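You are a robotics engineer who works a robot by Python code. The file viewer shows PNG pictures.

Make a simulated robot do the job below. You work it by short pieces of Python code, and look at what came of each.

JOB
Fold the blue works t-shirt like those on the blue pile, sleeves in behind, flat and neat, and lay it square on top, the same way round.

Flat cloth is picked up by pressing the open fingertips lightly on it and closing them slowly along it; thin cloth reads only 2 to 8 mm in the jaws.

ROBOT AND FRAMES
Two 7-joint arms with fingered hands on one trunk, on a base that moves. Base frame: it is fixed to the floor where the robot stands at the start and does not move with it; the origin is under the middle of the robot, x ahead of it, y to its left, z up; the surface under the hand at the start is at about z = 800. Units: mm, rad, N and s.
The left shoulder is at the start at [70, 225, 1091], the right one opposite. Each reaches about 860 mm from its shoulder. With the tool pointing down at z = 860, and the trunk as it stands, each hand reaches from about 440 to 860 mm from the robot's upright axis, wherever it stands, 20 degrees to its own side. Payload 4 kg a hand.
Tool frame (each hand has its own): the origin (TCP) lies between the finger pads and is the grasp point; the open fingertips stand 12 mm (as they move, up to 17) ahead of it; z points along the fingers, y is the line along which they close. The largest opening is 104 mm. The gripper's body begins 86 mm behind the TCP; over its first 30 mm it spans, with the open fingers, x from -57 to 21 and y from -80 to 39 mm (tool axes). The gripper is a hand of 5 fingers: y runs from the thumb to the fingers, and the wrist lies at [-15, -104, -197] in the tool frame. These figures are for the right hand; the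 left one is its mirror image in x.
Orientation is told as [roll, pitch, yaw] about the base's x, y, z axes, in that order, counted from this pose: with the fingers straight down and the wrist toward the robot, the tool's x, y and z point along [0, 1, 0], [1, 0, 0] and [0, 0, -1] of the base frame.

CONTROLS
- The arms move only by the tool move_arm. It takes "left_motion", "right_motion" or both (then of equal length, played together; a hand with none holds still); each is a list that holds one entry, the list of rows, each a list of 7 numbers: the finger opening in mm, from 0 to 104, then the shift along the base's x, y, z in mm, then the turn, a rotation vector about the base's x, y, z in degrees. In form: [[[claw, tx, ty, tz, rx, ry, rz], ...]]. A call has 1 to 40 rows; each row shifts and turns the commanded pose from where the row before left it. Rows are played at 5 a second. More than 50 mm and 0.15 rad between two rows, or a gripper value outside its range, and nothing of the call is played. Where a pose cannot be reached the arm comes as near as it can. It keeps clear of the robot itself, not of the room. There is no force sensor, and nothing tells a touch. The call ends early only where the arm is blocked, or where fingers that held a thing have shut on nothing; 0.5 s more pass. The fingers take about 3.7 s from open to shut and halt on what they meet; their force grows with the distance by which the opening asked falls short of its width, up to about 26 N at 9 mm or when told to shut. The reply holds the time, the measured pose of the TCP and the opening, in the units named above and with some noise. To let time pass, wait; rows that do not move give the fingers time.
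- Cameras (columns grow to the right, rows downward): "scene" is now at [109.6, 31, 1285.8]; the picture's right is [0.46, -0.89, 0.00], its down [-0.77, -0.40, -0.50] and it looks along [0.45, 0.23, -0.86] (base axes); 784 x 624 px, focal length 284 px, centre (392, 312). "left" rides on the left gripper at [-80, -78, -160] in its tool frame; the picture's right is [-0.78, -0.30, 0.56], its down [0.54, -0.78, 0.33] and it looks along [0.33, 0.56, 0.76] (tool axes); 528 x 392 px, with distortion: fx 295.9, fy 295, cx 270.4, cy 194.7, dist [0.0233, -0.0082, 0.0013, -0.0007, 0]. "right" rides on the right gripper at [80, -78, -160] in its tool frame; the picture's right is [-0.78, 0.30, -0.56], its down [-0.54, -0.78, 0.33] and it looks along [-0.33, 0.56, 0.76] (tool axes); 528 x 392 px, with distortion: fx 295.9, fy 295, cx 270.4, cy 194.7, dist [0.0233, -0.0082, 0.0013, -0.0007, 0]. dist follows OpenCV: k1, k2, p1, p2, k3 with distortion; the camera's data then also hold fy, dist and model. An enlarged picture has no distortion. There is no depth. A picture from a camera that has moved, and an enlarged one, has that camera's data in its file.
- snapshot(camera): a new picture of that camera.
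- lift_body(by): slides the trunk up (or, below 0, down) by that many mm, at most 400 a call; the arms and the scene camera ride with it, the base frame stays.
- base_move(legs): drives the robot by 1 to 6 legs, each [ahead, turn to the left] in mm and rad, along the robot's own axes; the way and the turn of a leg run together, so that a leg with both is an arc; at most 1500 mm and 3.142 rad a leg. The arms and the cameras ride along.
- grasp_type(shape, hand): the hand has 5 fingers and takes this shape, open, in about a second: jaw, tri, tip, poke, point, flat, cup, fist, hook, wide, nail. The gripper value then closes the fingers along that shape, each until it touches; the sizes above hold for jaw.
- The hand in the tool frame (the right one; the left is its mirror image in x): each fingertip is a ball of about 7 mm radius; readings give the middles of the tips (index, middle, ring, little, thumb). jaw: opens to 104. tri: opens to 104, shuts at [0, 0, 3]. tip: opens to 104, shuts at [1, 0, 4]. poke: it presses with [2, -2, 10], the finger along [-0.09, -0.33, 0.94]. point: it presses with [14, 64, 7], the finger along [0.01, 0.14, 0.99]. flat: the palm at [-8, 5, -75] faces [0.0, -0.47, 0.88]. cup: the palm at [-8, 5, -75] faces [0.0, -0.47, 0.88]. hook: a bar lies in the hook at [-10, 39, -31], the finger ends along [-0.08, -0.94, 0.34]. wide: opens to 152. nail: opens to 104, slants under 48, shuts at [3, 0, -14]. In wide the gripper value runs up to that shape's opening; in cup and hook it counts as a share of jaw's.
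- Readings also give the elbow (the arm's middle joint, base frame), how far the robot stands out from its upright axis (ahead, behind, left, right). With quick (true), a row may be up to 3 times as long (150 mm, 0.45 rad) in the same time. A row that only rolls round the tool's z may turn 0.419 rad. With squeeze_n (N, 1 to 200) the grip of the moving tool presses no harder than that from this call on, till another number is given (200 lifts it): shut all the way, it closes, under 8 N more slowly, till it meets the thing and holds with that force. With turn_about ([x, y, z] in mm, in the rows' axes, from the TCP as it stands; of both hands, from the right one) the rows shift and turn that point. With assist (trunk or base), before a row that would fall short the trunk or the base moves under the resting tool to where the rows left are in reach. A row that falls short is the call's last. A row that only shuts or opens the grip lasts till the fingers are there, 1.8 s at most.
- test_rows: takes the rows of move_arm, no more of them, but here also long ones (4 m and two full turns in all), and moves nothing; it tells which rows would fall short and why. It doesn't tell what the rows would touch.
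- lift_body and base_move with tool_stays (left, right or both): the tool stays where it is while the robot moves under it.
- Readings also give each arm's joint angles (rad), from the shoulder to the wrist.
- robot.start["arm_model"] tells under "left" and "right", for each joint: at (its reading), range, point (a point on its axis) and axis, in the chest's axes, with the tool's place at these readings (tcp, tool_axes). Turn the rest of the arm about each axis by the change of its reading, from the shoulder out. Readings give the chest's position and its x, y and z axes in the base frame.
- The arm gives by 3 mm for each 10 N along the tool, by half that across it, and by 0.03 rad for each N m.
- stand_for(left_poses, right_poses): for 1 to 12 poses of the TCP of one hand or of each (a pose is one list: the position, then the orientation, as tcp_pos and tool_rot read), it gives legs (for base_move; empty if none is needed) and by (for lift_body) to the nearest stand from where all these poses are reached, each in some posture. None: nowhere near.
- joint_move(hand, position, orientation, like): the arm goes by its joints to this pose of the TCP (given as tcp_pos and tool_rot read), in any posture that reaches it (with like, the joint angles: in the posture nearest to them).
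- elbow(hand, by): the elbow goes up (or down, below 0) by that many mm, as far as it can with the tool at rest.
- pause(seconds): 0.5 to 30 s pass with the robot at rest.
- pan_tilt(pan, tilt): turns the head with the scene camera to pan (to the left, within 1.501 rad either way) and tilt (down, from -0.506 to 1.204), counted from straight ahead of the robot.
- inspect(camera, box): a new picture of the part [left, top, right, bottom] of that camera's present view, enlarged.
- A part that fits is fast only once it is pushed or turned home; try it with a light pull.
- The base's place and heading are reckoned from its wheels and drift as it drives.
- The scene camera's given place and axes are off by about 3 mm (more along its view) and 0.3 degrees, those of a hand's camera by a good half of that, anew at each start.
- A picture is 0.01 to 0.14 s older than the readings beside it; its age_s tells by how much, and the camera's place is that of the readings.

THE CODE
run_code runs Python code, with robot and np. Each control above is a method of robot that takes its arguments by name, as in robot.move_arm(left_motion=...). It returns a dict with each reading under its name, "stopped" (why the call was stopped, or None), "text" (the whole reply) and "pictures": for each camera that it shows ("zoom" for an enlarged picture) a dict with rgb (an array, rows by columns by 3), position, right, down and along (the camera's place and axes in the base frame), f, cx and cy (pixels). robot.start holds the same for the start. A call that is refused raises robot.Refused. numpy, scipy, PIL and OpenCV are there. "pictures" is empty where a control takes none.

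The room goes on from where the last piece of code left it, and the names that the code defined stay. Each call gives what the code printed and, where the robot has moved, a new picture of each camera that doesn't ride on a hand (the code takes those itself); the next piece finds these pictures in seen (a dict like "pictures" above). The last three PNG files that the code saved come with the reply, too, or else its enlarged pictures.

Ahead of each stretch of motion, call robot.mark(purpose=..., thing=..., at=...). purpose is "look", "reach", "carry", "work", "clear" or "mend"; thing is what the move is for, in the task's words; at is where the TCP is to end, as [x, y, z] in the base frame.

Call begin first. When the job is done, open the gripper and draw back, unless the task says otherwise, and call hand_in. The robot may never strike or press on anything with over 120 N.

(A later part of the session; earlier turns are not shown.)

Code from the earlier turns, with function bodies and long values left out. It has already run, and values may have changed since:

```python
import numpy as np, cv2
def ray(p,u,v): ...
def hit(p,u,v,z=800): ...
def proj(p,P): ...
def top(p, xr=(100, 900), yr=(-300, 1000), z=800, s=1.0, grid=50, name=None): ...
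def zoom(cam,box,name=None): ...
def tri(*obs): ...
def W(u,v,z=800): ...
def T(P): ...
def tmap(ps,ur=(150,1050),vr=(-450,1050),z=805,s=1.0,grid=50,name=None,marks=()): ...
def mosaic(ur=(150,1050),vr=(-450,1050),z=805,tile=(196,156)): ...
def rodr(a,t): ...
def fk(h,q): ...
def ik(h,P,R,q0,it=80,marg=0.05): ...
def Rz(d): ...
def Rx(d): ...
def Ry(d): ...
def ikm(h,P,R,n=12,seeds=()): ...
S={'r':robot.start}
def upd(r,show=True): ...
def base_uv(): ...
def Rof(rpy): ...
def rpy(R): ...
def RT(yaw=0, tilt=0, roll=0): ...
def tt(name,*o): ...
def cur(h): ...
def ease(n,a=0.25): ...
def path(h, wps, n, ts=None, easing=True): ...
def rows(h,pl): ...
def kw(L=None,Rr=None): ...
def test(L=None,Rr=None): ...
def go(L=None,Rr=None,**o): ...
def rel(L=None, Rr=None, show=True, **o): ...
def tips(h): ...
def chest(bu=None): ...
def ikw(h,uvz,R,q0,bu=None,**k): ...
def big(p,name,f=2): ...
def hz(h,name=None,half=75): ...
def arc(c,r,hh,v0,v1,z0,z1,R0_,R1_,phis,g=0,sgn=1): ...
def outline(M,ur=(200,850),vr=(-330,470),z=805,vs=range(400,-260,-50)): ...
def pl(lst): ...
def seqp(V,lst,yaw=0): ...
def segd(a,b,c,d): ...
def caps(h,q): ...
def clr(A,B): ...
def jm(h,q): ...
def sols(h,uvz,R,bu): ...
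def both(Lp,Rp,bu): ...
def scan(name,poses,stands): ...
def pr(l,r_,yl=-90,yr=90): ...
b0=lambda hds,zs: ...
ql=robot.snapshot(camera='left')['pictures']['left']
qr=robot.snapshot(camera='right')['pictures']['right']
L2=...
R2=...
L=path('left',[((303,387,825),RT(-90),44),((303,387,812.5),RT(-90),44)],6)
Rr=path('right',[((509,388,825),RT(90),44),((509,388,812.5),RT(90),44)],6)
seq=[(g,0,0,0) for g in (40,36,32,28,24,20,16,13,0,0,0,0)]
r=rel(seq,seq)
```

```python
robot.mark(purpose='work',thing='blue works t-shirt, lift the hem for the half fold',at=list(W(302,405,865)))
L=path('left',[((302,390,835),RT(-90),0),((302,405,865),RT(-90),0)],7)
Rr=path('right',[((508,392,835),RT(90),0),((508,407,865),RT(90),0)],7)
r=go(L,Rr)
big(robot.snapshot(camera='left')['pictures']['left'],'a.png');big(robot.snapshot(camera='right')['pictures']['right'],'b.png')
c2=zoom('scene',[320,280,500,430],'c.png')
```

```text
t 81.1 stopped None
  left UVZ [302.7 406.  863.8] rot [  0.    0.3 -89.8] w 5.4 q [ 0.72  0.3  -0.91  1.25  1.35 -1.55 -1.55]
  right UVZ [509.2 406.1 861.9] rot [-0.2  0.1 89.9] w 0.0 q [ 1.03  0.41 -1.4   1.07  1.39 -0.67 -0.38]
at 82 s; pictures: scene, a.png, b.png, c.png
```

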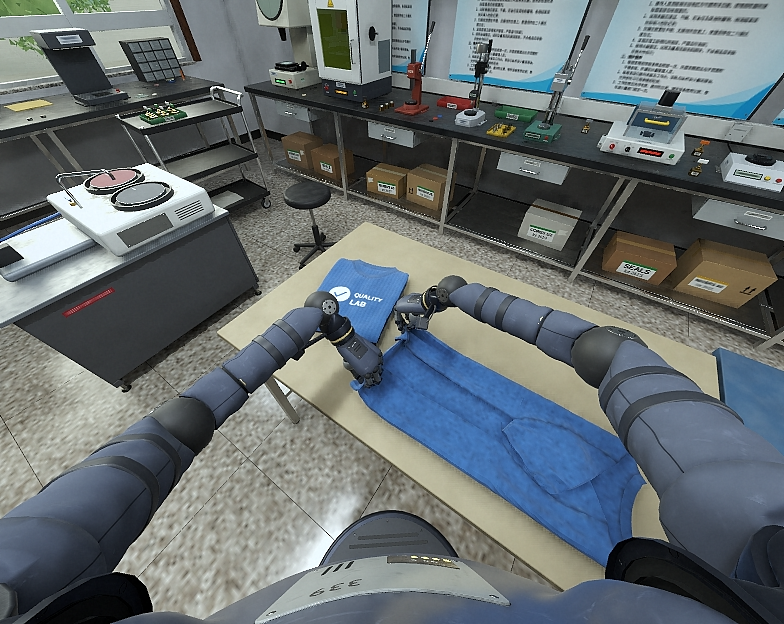

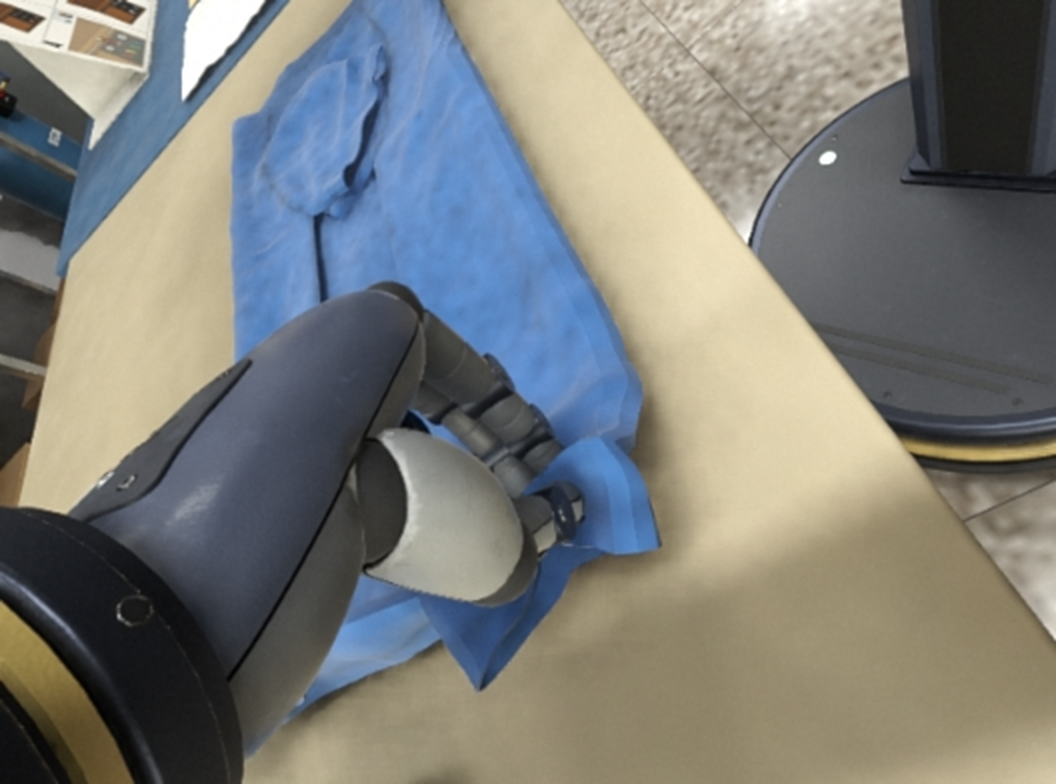

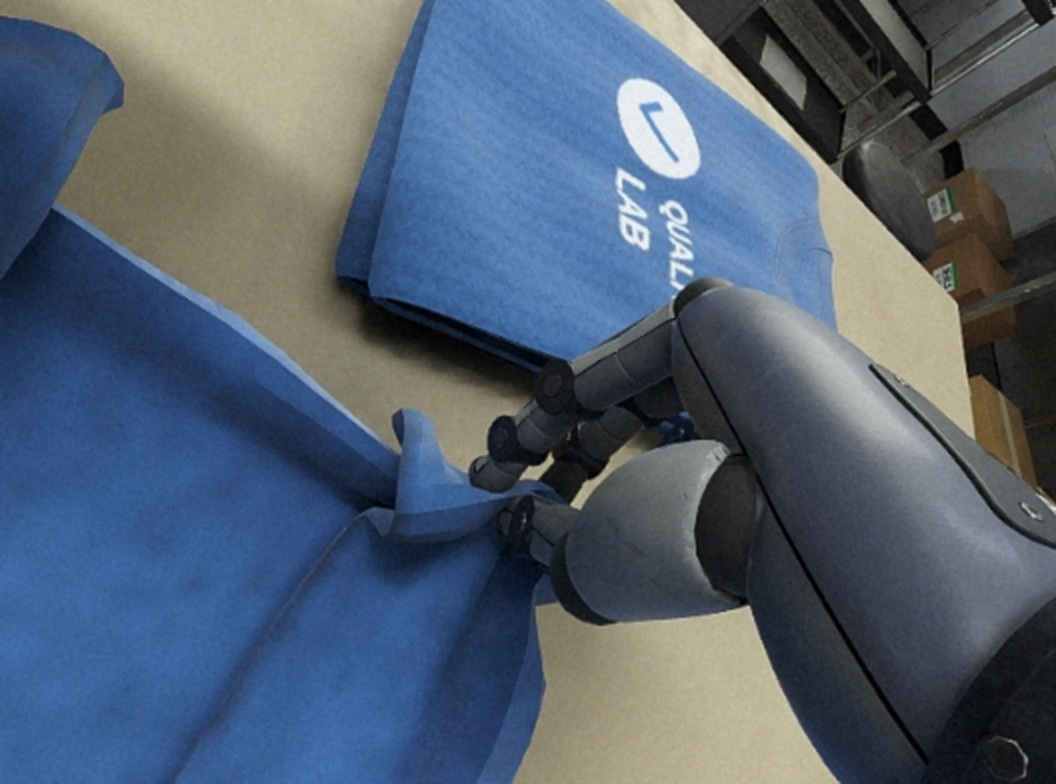

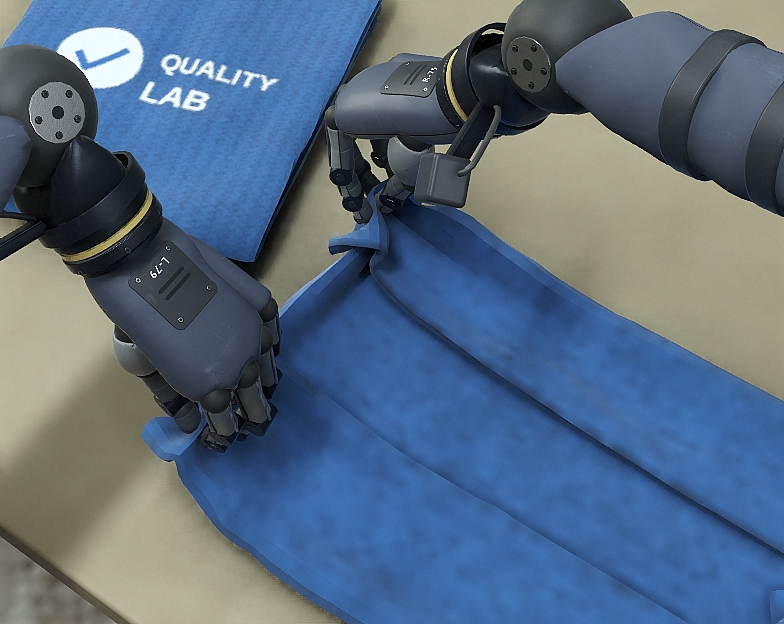

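```python
print(S['r']['right_fingertips'],S['r']['left_fingertips'])
qr=robot.snapshot(camera='right')['pictures']['right'];ql=robot.snapshot(camera='left')['pictures']['left']
for zz in (805,820,835,850,865):
    print(zz,[T(hit(qr,u/2,v/2,zz))[:2].round(0).tolist() for u,v in ((60,205),(240,312),(390,450))],[T(hit(c2,u,v,zz))[:2].round(0).tolist() for u,v in ((283,303),(325,268),(358,250))],[T(hit(ql,u/2,v/2,zz))[:2].round(0).tolist() for u,v in ((440,645),(350,678),(290,718))])
hz('right','a.png',60);hz('left','b.png',90);
```

```text
[[13.6, 2.8, 3.3], [-10.5, 9.6, 5.7], [-28.0, 2.3, 0.1], [-42.4, 3.2, -12.4], [-0.7, -3.8, 0.7]] [[-0.5, 11.6, 4.4], [12.0, 10.5, 4.7], [28.0, 5.0, 0.9], [42.5, 5.7, -11.5], [-0.3, -3.8, 0.2]]
805 [[341.0, 439.0], [402.0, 439.0], [474.0, 422.0]] [[433.0, 439.0], [475.0, 431.0], [502.0, 420.0]] [[411.0, 411.0], [471.0, 404.0], [517.0, 407.0]]
820 [[347.0, 431.0], [404.0, 432.0], [471.0, 415.0]] [[425.0, 433.0], [466.0, 426.0], [493.0, 415.0]] [[398.0, 416.0], [454.0, 409.0], [497.0, 412.0]]
835 [[353.0, 423.0], [406.0, 424.0], [468.0, 409.0]] [[418.0, 427.0], [458.0, 420.0], [484.0, 409.0]] [[386.0, 421.0], [437.0, 415.0], [477.0, 417.0]]
850 [[359.0, 416.0], [407.0, 416.0], [465.0, 403.0]] [[410.0, 422.0], [449.0, 414.0], [474.0, 404.0]] [[373.0, 426.0], [420.0, 420.0], [457.0, 422.0]]
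865 [[365.0, 408.0], [409.0, 409.0], [461.0, 396.0]] [[402.0, 416.0], [440.0, 408.0], [465.0, 398.0]] [[360.0, 430.0], [403.0, 425.0], [437.0, 428.0]]
at 82 s; pictures: a.png, b.png
```

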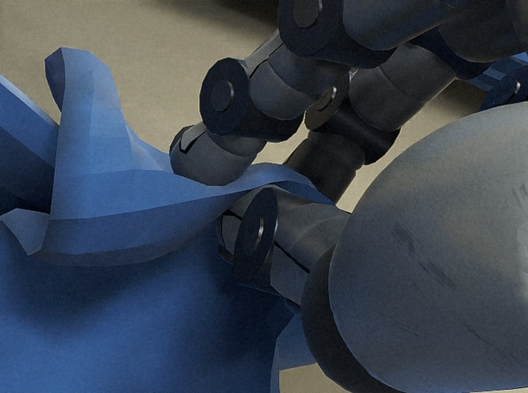

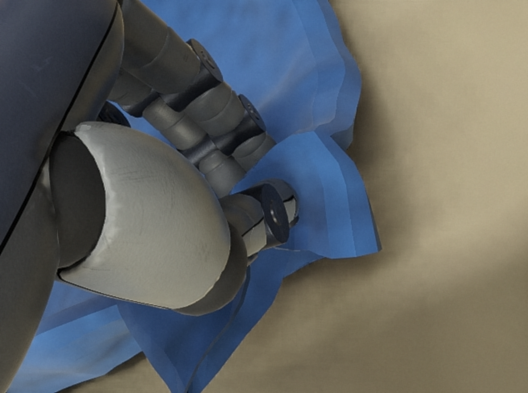

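```python
robot.mark(purpose='work',thing='blue works t-shirt, raise the lower half',at=list(W(303,330,1060)))
def two(lst,uL,uR,yl=-90,yr=90,g=0): return [((uL,v,z),RT(yl),g) for v,z in lst],[((uR,v+1,z),RT(yr),g) for v,z in lst]
a,b=two([(470,915),(525,965),(532,1000),(480,1045),(330,1060)],302,509)
L=path('left',a,26);Rr=path('right',b,26)
t=test(L,Rr)
if 'every row' in t:
    r=go(L,Rr)
    M=mosaic(ur=(150,700),vr=(-300,600));tmap(M,ur=(150,700),vr=(-300,600),s=1.3,z=810,name='a.png')
    hz('right','b.png',100);hz('left','c.png',100)
```

```text
left_motion max step 22.0 0.1
right_motion max step 22.1 0.1
every row is in reach
left fingertips at the last pose, as now bent (base frame): [[202.0, 388.0, 1056.0], [214.0, 394.0, 1056.0], [228.0, 403.0, 1059.0], [243.0, 406.0, 1072.0], [199.0, 404.0, 1060.0]]
right fingertips at the last pose, as now bent (base frame): [[385.0, 457.0, 1057.0], [405.0, 470.0, 1055.0], [425.0, 468.0, 1060.0], [438.0, 473.0, 1072.0], [400.0, 455.0, 1059.0]]
t 87.4 stopped None
  left UVZ [ 302.2  330.  1059.4] rot [  0.   -0.2 -90.3] w 5.4 q [ 1.    0.31 -0.96  1.67  1.61 -1.66 -1.  ]
  right UVZ [ 508.9  331.4 1060.3] rot [ 0.1  0.4 90.4] w 0.0 q [ 1.3   0.77 -1.34  1.62  1.46 -0.99 -0.12]
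at 88 s; pictures: scene, a.png, b.png, c.png
```

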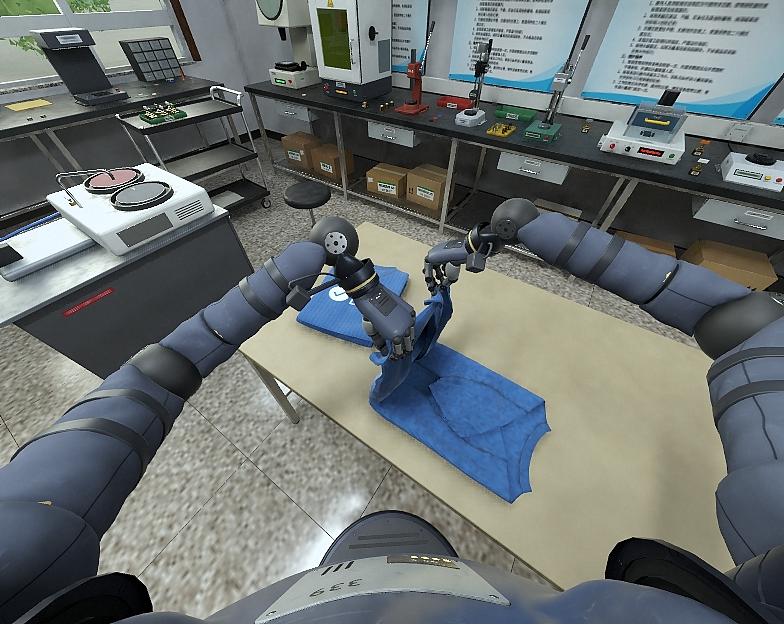

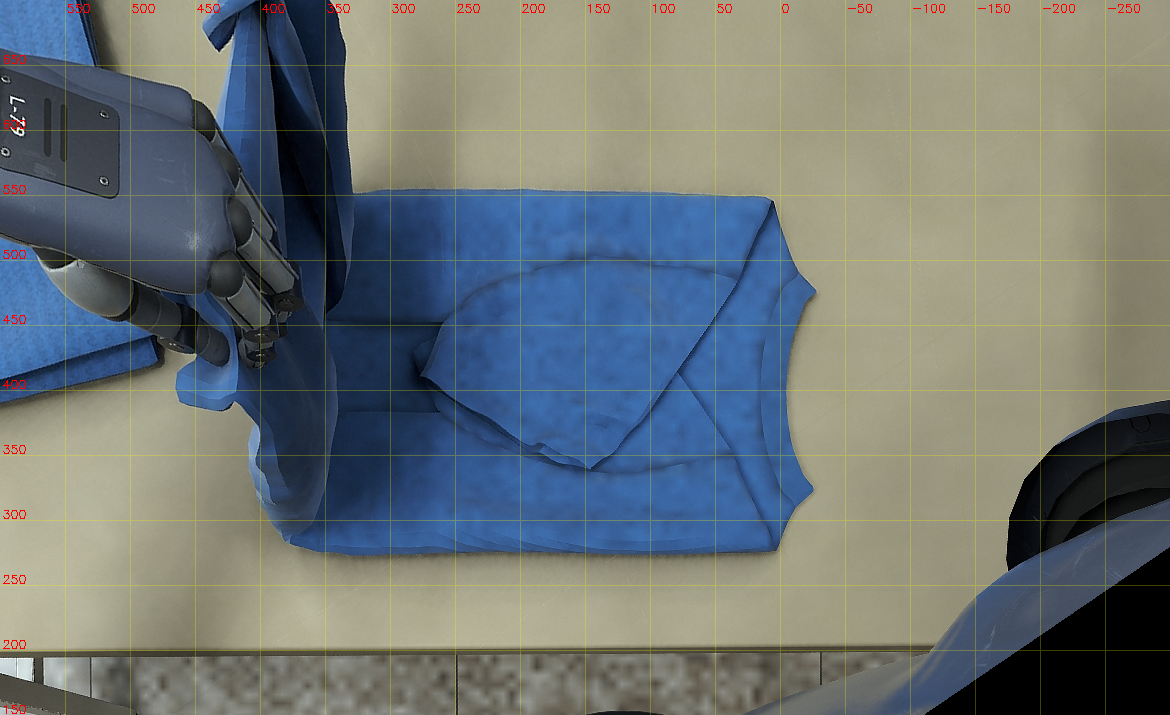

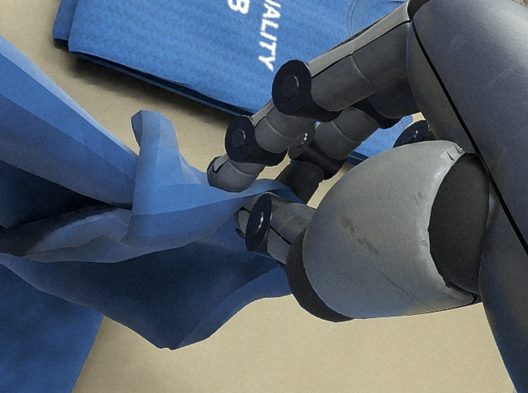

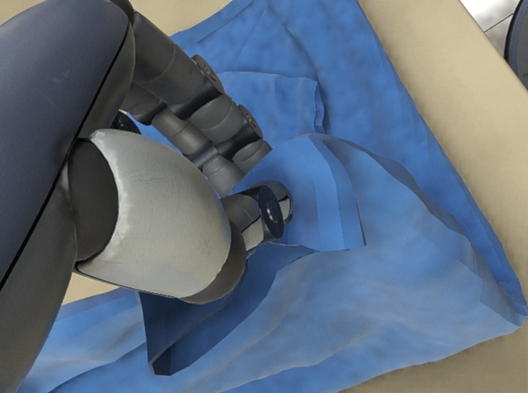

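```python
bu=base_uv();print(bu)
scan('rest',[pr((302,330,1060),(509,331,1060)),pr((302,180,1010),(509,180,1010)),pr((303,42,838),(510,42,838)),pr((303,-40,840),(510,-40,840))],[(bu[0][0],bu[0][1],hd,1308) for hd in (8,12,16,20)])
robot.mark(purpose='work',thing='blue works t-shirt, fold the lower half onto the collar',at=list(W(303,42,838)))
r=upd(robot.base_move(legs=[[0,np.radians(-25)]],tool_stays='both'))
print(base_uv())
M=mosaic(ur=(150,700),vr=(-300,600));tmap(M,ur=(150,700),vr=(-300,600),s=1.3,z=810,name='a.png')
a,b=two([(240,1040),(150,975),(85,900),(44,838)],303,510)
L=path('left',a,18);Rr=path('right',b,18)
t=test(L,Rr)
```

```text
(array([-39.9,  85. ]), np.float64(37.3), 1307.6)
rest
   (np.float64(-39.9), np.float64(85.0), 8, 1308) [(85.0, 0.38, 0.19), (86.0, 0.35, 0.8), (86.0, 0.4, 0.75), (86.0, 0.37, 0.9)]
   (np.float64(-39.9), np.float64(85.0), 12, 1308) [(85.0, 0.31, 0.47), (86.0, 0.41, 0.91), (86.0, 0.35, 0.73), (86.0, 0.28, 0.87)]
   (np.float64(-39.9), np.float64(85.0), 16, 1308) [(85.0, 0.29, 0.59), (86.0, 0.47, 0.96), (86.0, 0.32, 0.71), (86.0, 0.2, 0.93)]
   (np.float64(-39.9), np.float64(85.0), 20, 1308) [(85.0, 0.55, 0.71), (86.0, 0.53, 0.88), (86.0, 0.31, 0.69), (86.0, 0.13, 0.99)]
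t 92.0 stopped None
  left UVZ [ 301.   331.2 1059.5] rot [ -0.1  -0.1 -90.1] w 5.4 q [ 0.72  0.93 -0.7   2.08  1.71 -1.48 -0.85]
  right UVZ [ 508.   333.2 1060.1] rot [ 0.1  0.5 90.3] w 0.0 q [ 1.36  0.06 -1.36  1.07  1.55 -1.05 -0.44]
(array([-37.3,  84.4]), np.float64(12.3), 1308.3)
left_motion max step 25.7 0.1
right_motion max step 25.7 0.2
every row is in reach
left fingertips at the last pose, as now bent (base frame): [[282.0, 113.0, 834.0], [294.0, 119.0, 834.0], [308.0, 128.0, 837.0], [322.0, 131.0, 850.0], [278.0, 129.0, 838.0]]
right fingertips at the last pose, as now bent (base frame): [[465.0, 182.0, 835.0], [485.0, 195.0, 833.0], [505.0, 192.0, 838.0], [518.0, 197.0, 850.0], [480.0, 180.0, 837.0]]
at 92 s; pictures: scene, a.png
```

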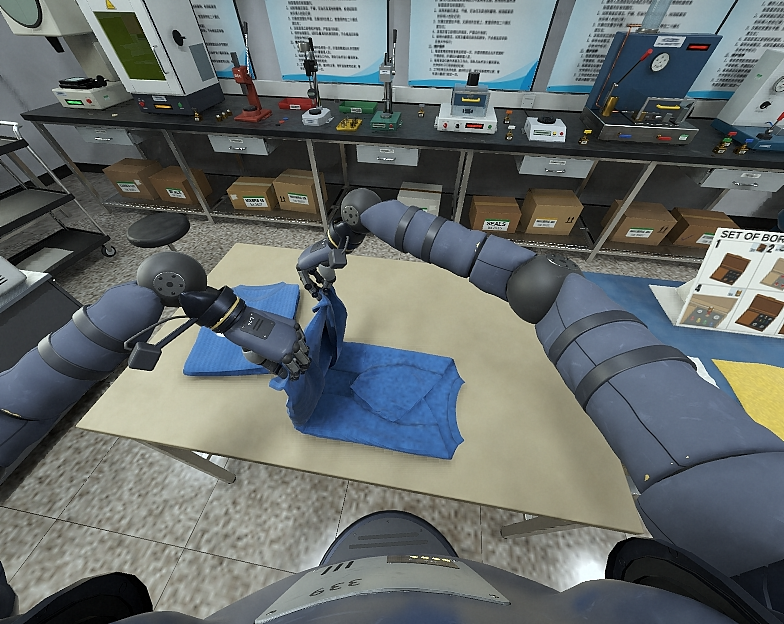

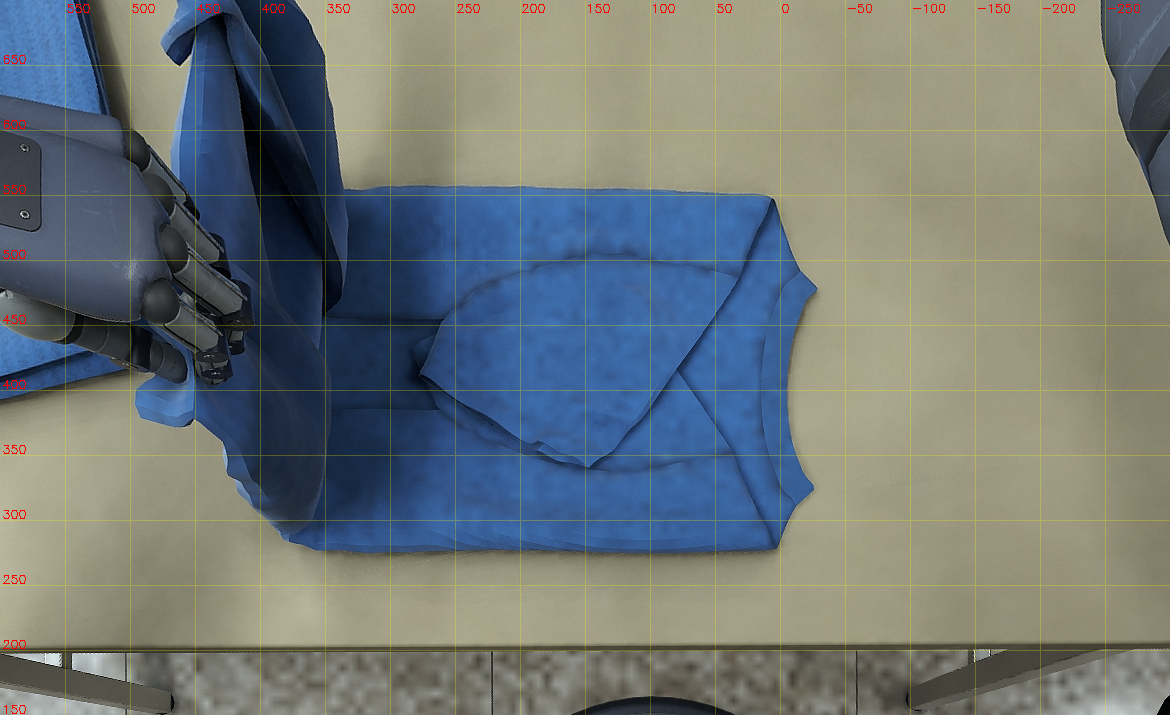

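```python
a,b=two([(240,1045),(150,985),(85,905),(46,840)],305,512)
L=path('left',a,19);Rr=path('right',b,19)
r=go(L,Rr)
M=mosaic(ur=(150,700),vr=(-200,600));tmap(M,ur=(200,650),vr=(-150,500),s=2,z=815,name='a.png')
big(robot.snapshot(camera='left')['pictures']['left'],'b.png');big(robot.snapshot(camera='right')['pictures']['right'],'c.png')
```

```text
t 96.4 stopped None
  left UVZ [304.5  45.4 839.9] rot [ -0.1   0.  -90.1] w 5.4 q [ 0.56  0.21 -1.24  1.64  0.97 -1.1  -0.65]
  right UVZ [512.2  46.8 839.8] rot [ 0.  -0.1 90.2] w 0.0 q [ 0.9   0.69 -1.34  1.32  1.69 -0.81 -1.02]
at 99 s; pictures: scene, a.png, b.png, c.png
```

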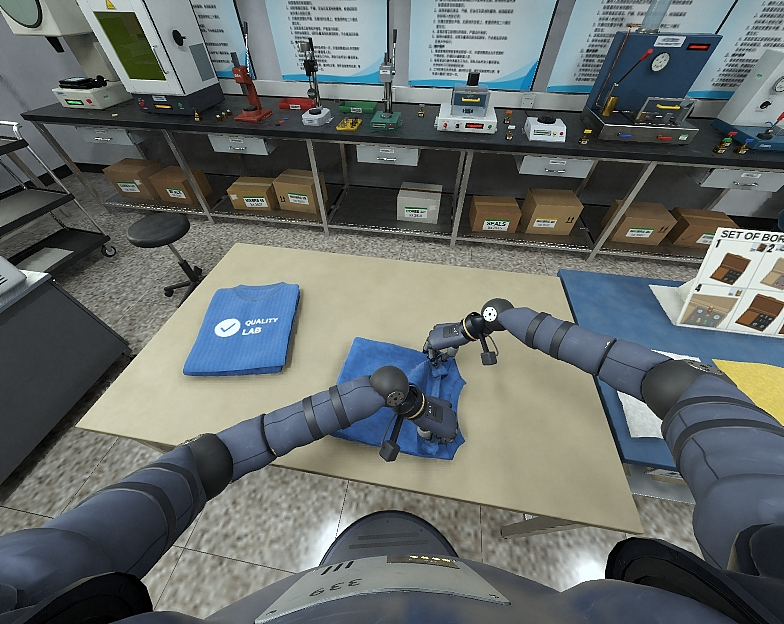

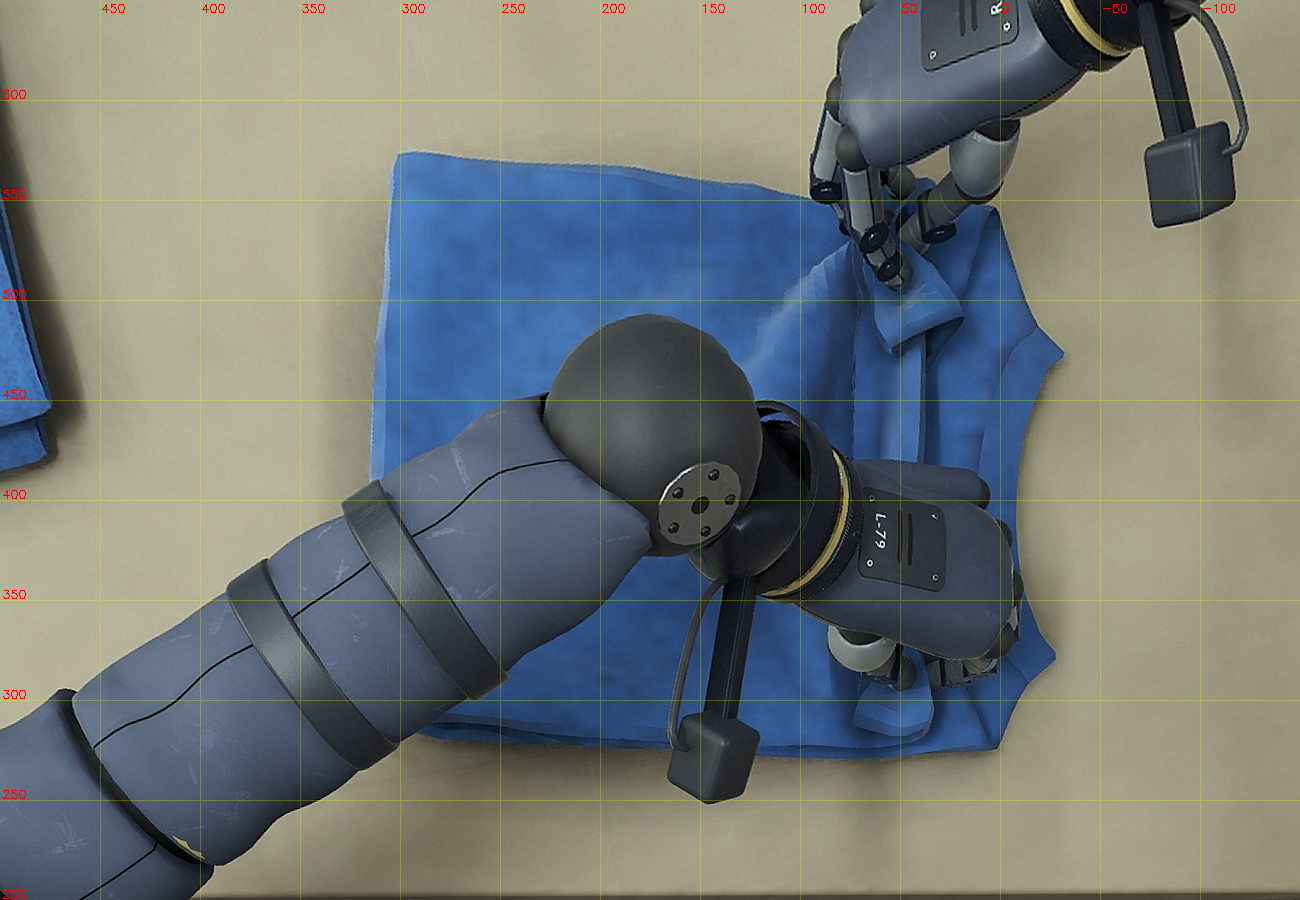

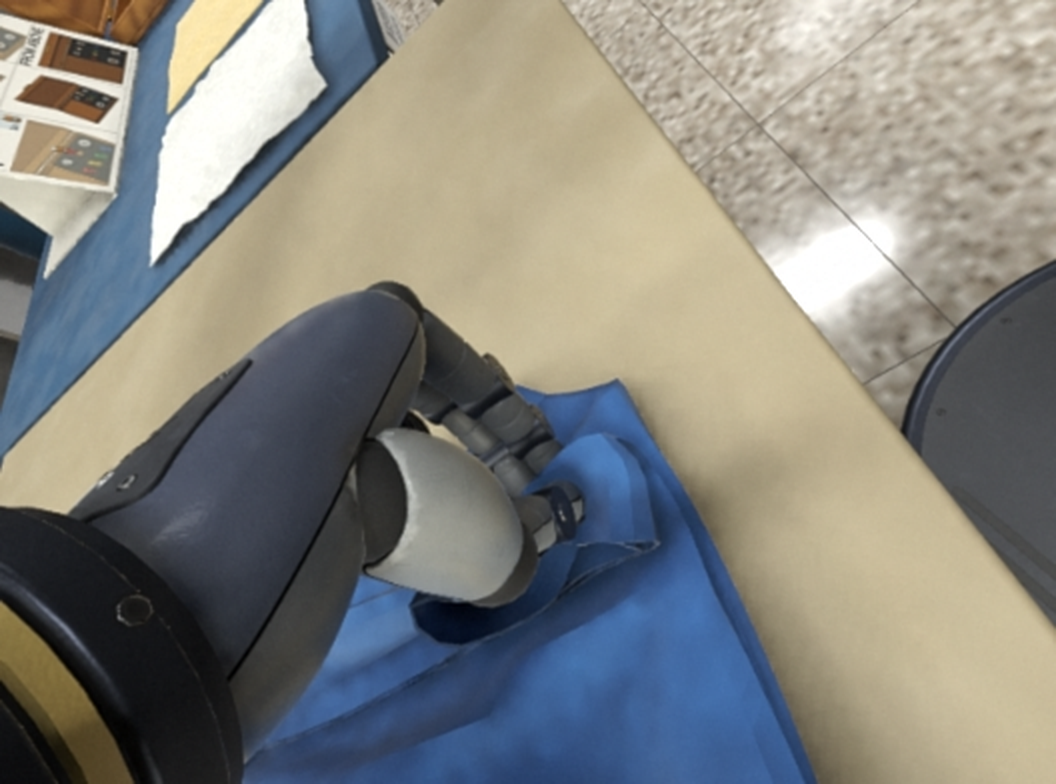

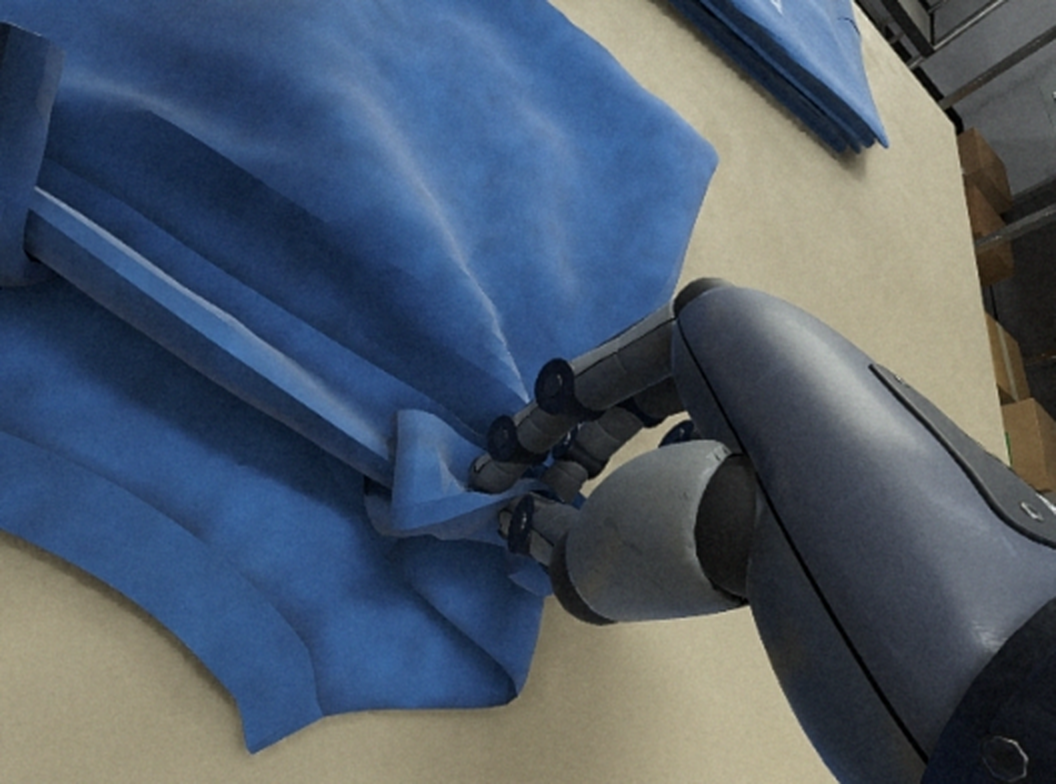

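```python
robot.mark(purpose='work',thing='blue works t-shirt, lay the hem flat',at=list(W(305,-62,875)))
sq=[(46,837,0),(46,837,14),(41,836,21),(36,836,27),(29,836,33),(20,836,38),(9,835,40),(-4,835,40),(-18,834,40),(-32,834,40),(-45,834,40),(-56,838,40),(-62,852,40),(-60,875,40)]
L=pl([((304.5,v,z),RT(-90),g) for v,z,g in sq]);Rr=pl([((512,v+1,z+1),RT(90),g) for v,z,g in sq])
t=test(L,Rr)
if 'every row' in t:
    r=go(L,Rr)
    M=mosaic(ur=(150,700),vr=(-200,600));tmap(M,ur=(200,650),vr=(-150,500),s=2,z=815,name='a.png')
    big(robot.snapshot(camera='left')['pictures']['left'],'b.png');big(robot.snapshot(camera='right')['pictures']['right'],'c.png')
```

```text
left_motion max step 23.1 0.2
right_motion max step 23.1 0.2
every row is in reach
left fingertips at the last pose, as now bent (base frame): [[312.0, 14.0, 871.0], [324.0, 20.0, 871.0], [338.0, 29.0, 874.0], [353.0, 32.0, 887.0], [309.0, 30.0, 875.0]]
right fingertips at the last pose, as now bent (base frame): [[495.0, 83.0, 874.0], [515.0, 96.0, 872.0], [535.0, 93.0, 877.0], [548.0, 98.0, 889.0], [510.0, 81.0, 876.0]]
t 102.6 stopped None
  left UVZ [304.5 -59.4 875.4] rot [  0.   -0.1 -90. ] w 39.1 q [ 0.75 -0.04 -1.45  1.5   0.97 -1.02 -0.39]
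  right UVZ [511.6 -58.9 876.9] rot [ 0.   0.  89.7] w 40.1 q [ 0.87  0.95 -1.26  1.44  1.83 -0.9  -1.18]
at 103 s; pictures: scene, a.png, b.png, c.png
```

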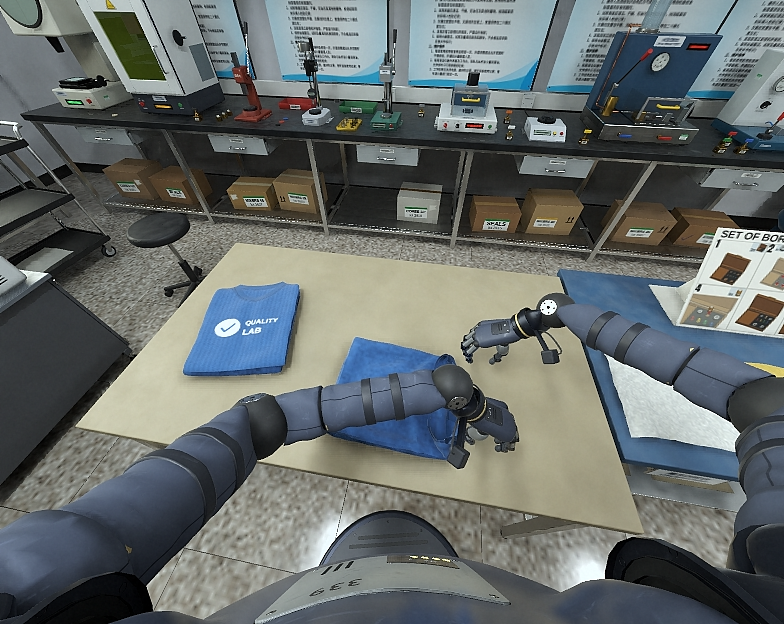

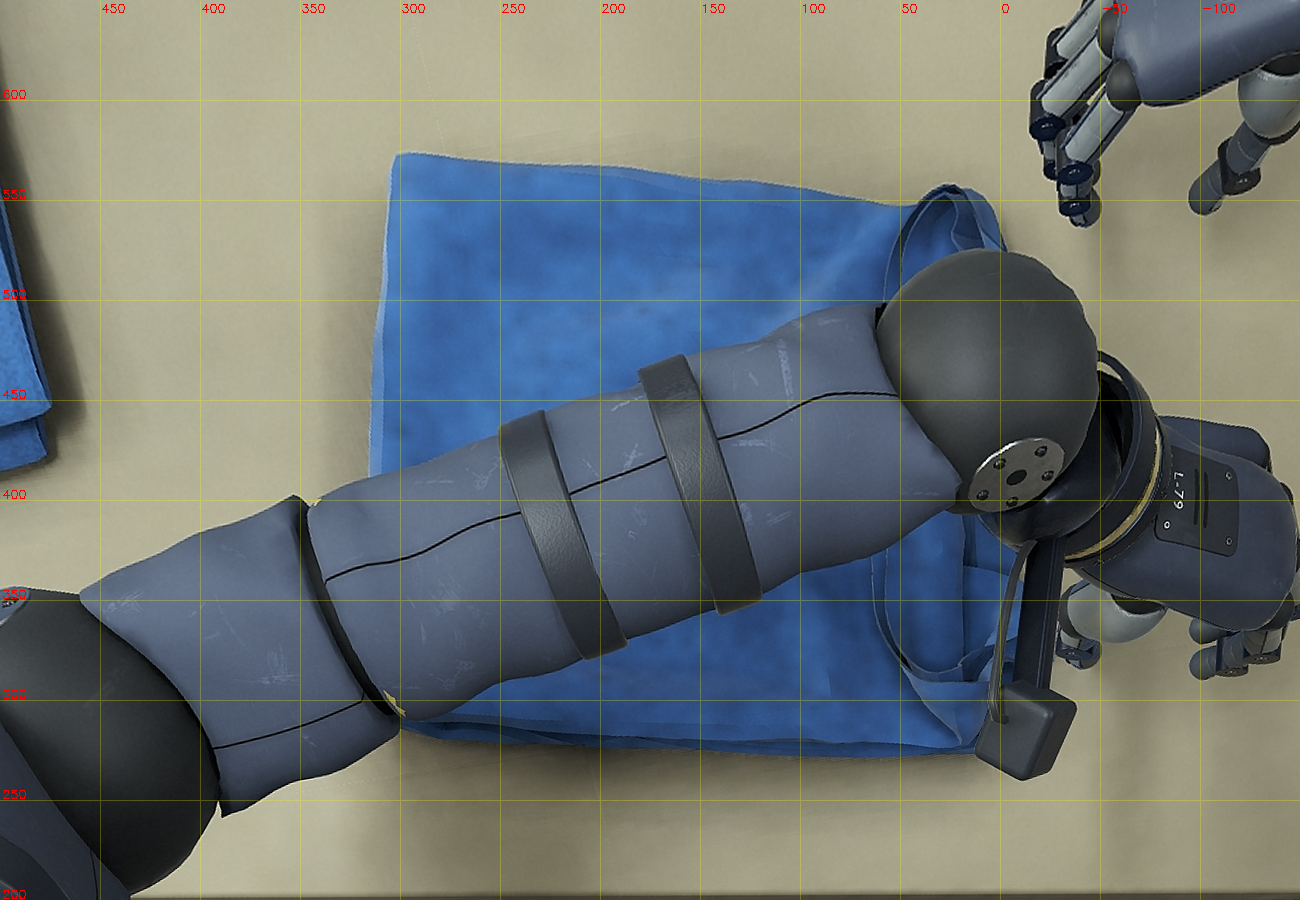

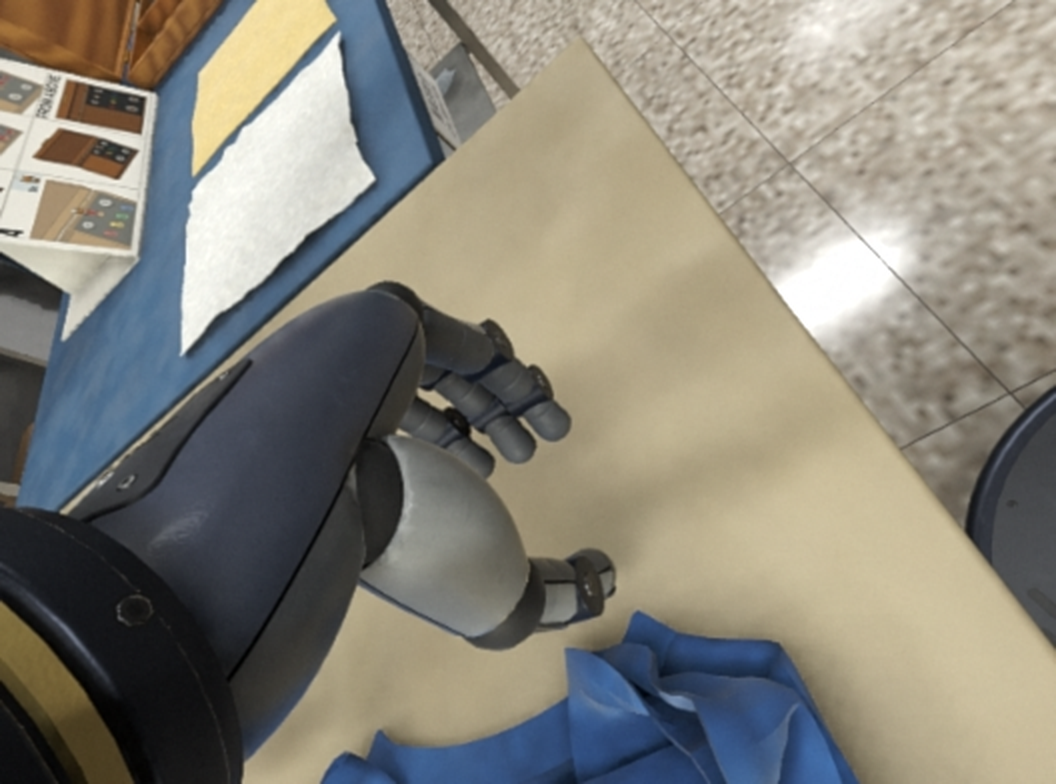

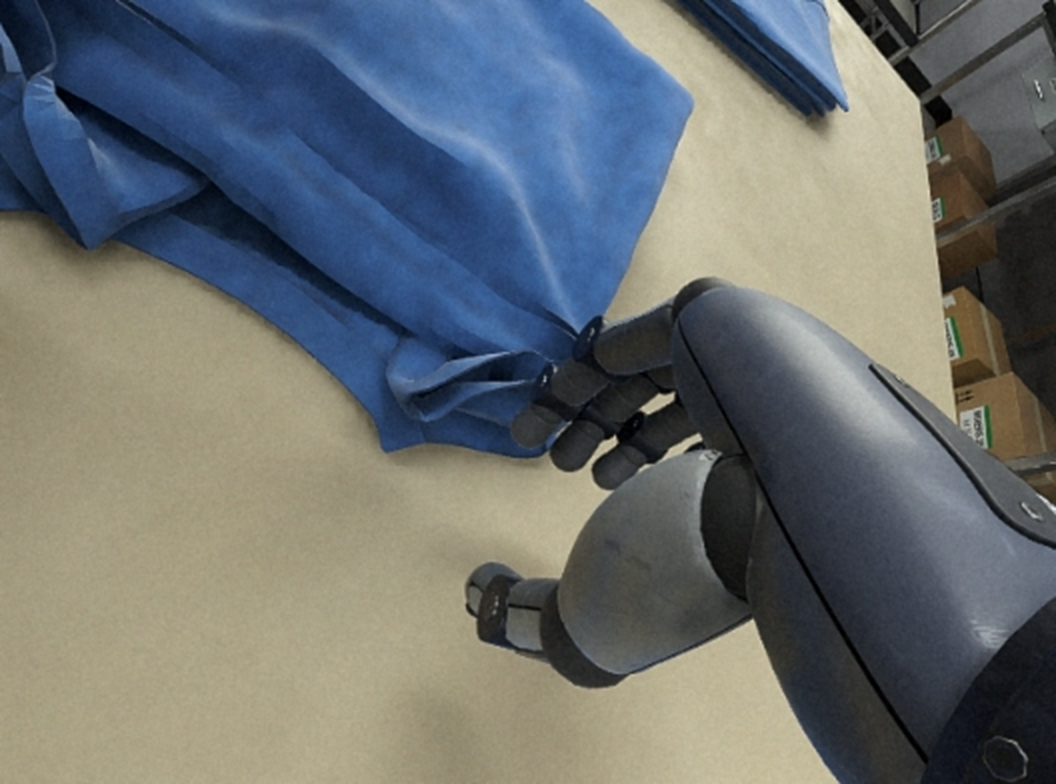

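```python
qr=robot.snapshot(camera='right')['pictures']['right'];ql=robot.snapshot(camera='left')['pictures']['left']
c1=zoom('right',[100,90,310,246],'a.png')
c2=zoom('scene',[410,345,480,465],'b.png')
c3=zoom('left',[260,280,430,392],'c.png')
```

```text
at 103 s; pictures: a.png, b.png, c.png
```

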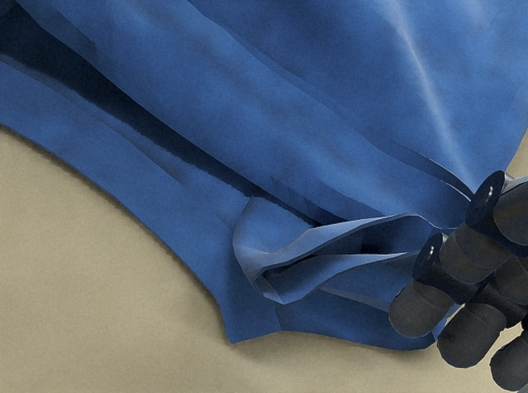

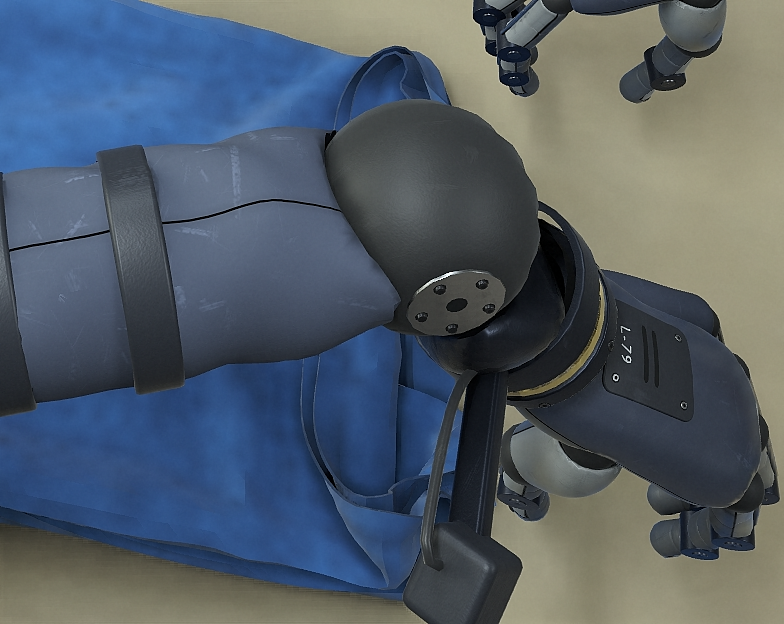

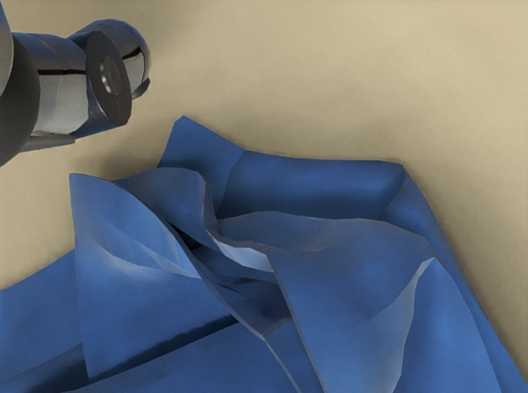

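```python
def simclr(L,Rr):
    qa=np.array(S['r']['left_joint angles']);qb=np.array(S['r']['right_joint angles']);m=1e9
    for a,b in zip(L,Rr):
        qa=ikw('left',T(a[0]),a[1],qa)[0];qb=ikw('right',T(b[0]),b[1],qb)[0]
        m=min(m,clr(caps('left',qa),caps('right',qb)))
    return round(m)
robot.mark(purpose='mend',thing='blue works t-shirt, turned-back hem',at=list(W(402,55,882)))
L=path('left',[((300,120,915),RT(-55),44),((300,330,920),RT(5),50)],17,ts=[.45,1])
Rr=path('right',[((490,10,895),RT(90,-8),60),((402,55,882),RT(90,-15),70)],17,ts=[.5,1])
print(simclr(L,Rr))
t=test(L,Rr)
if 'every row' in t:
    r=go(L,Rr)
    M=mosaic(ur=(150,700),vr=(-200,600));tmap(M,ur=(200,650),vr=(-150,500),s=2,z=815,name='a.png')
    qr2=robot.snapshot(camera='right')['pictures']['right'];big(qr2,'b.png')
    ql2=robot.snapshot(camera='left')['pictures']['left'];big(ql2,'c.png')
```

```text
88
left_motion max step 28.6 7.6
right_motion max step 15.3 1.1
every row is in reach
left fingertips at the last pose, as now bent (base frame): [[226.0, 403.0, 916.0], [220.0, 419.0, 916.0], [215.0, 435.0, 920.0], [212.0, 449.0, 932.0], [173.0, 389.0, 917.0]]
right fingertips at the last pose, as now bent (base frame): [[359.0, 185.0, 871.0], [375.0, 190.0, 871.0], [391.0, 196.0, 873.0], [404.0, 205.0, 885.0], [379.0, 137.0, 886.0]]
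t 106.5 stopped None
  left UVZ [300.8 330.1 919.5] rot [0.1 0.1 5.2] w 48.3 q [ 0.22  0.86 -0.87  2.33  0.17 -1.35  1.  ]
  right UVZ [401.9  55.  881.6] rot [ 0.2 15.  90. ] w 67.7 q [ 0.98  0.76 -1.49  1.84  1.18 -1.   -0.28]
at 106 s; pictures: scene, a.png, b.png, c.png
```

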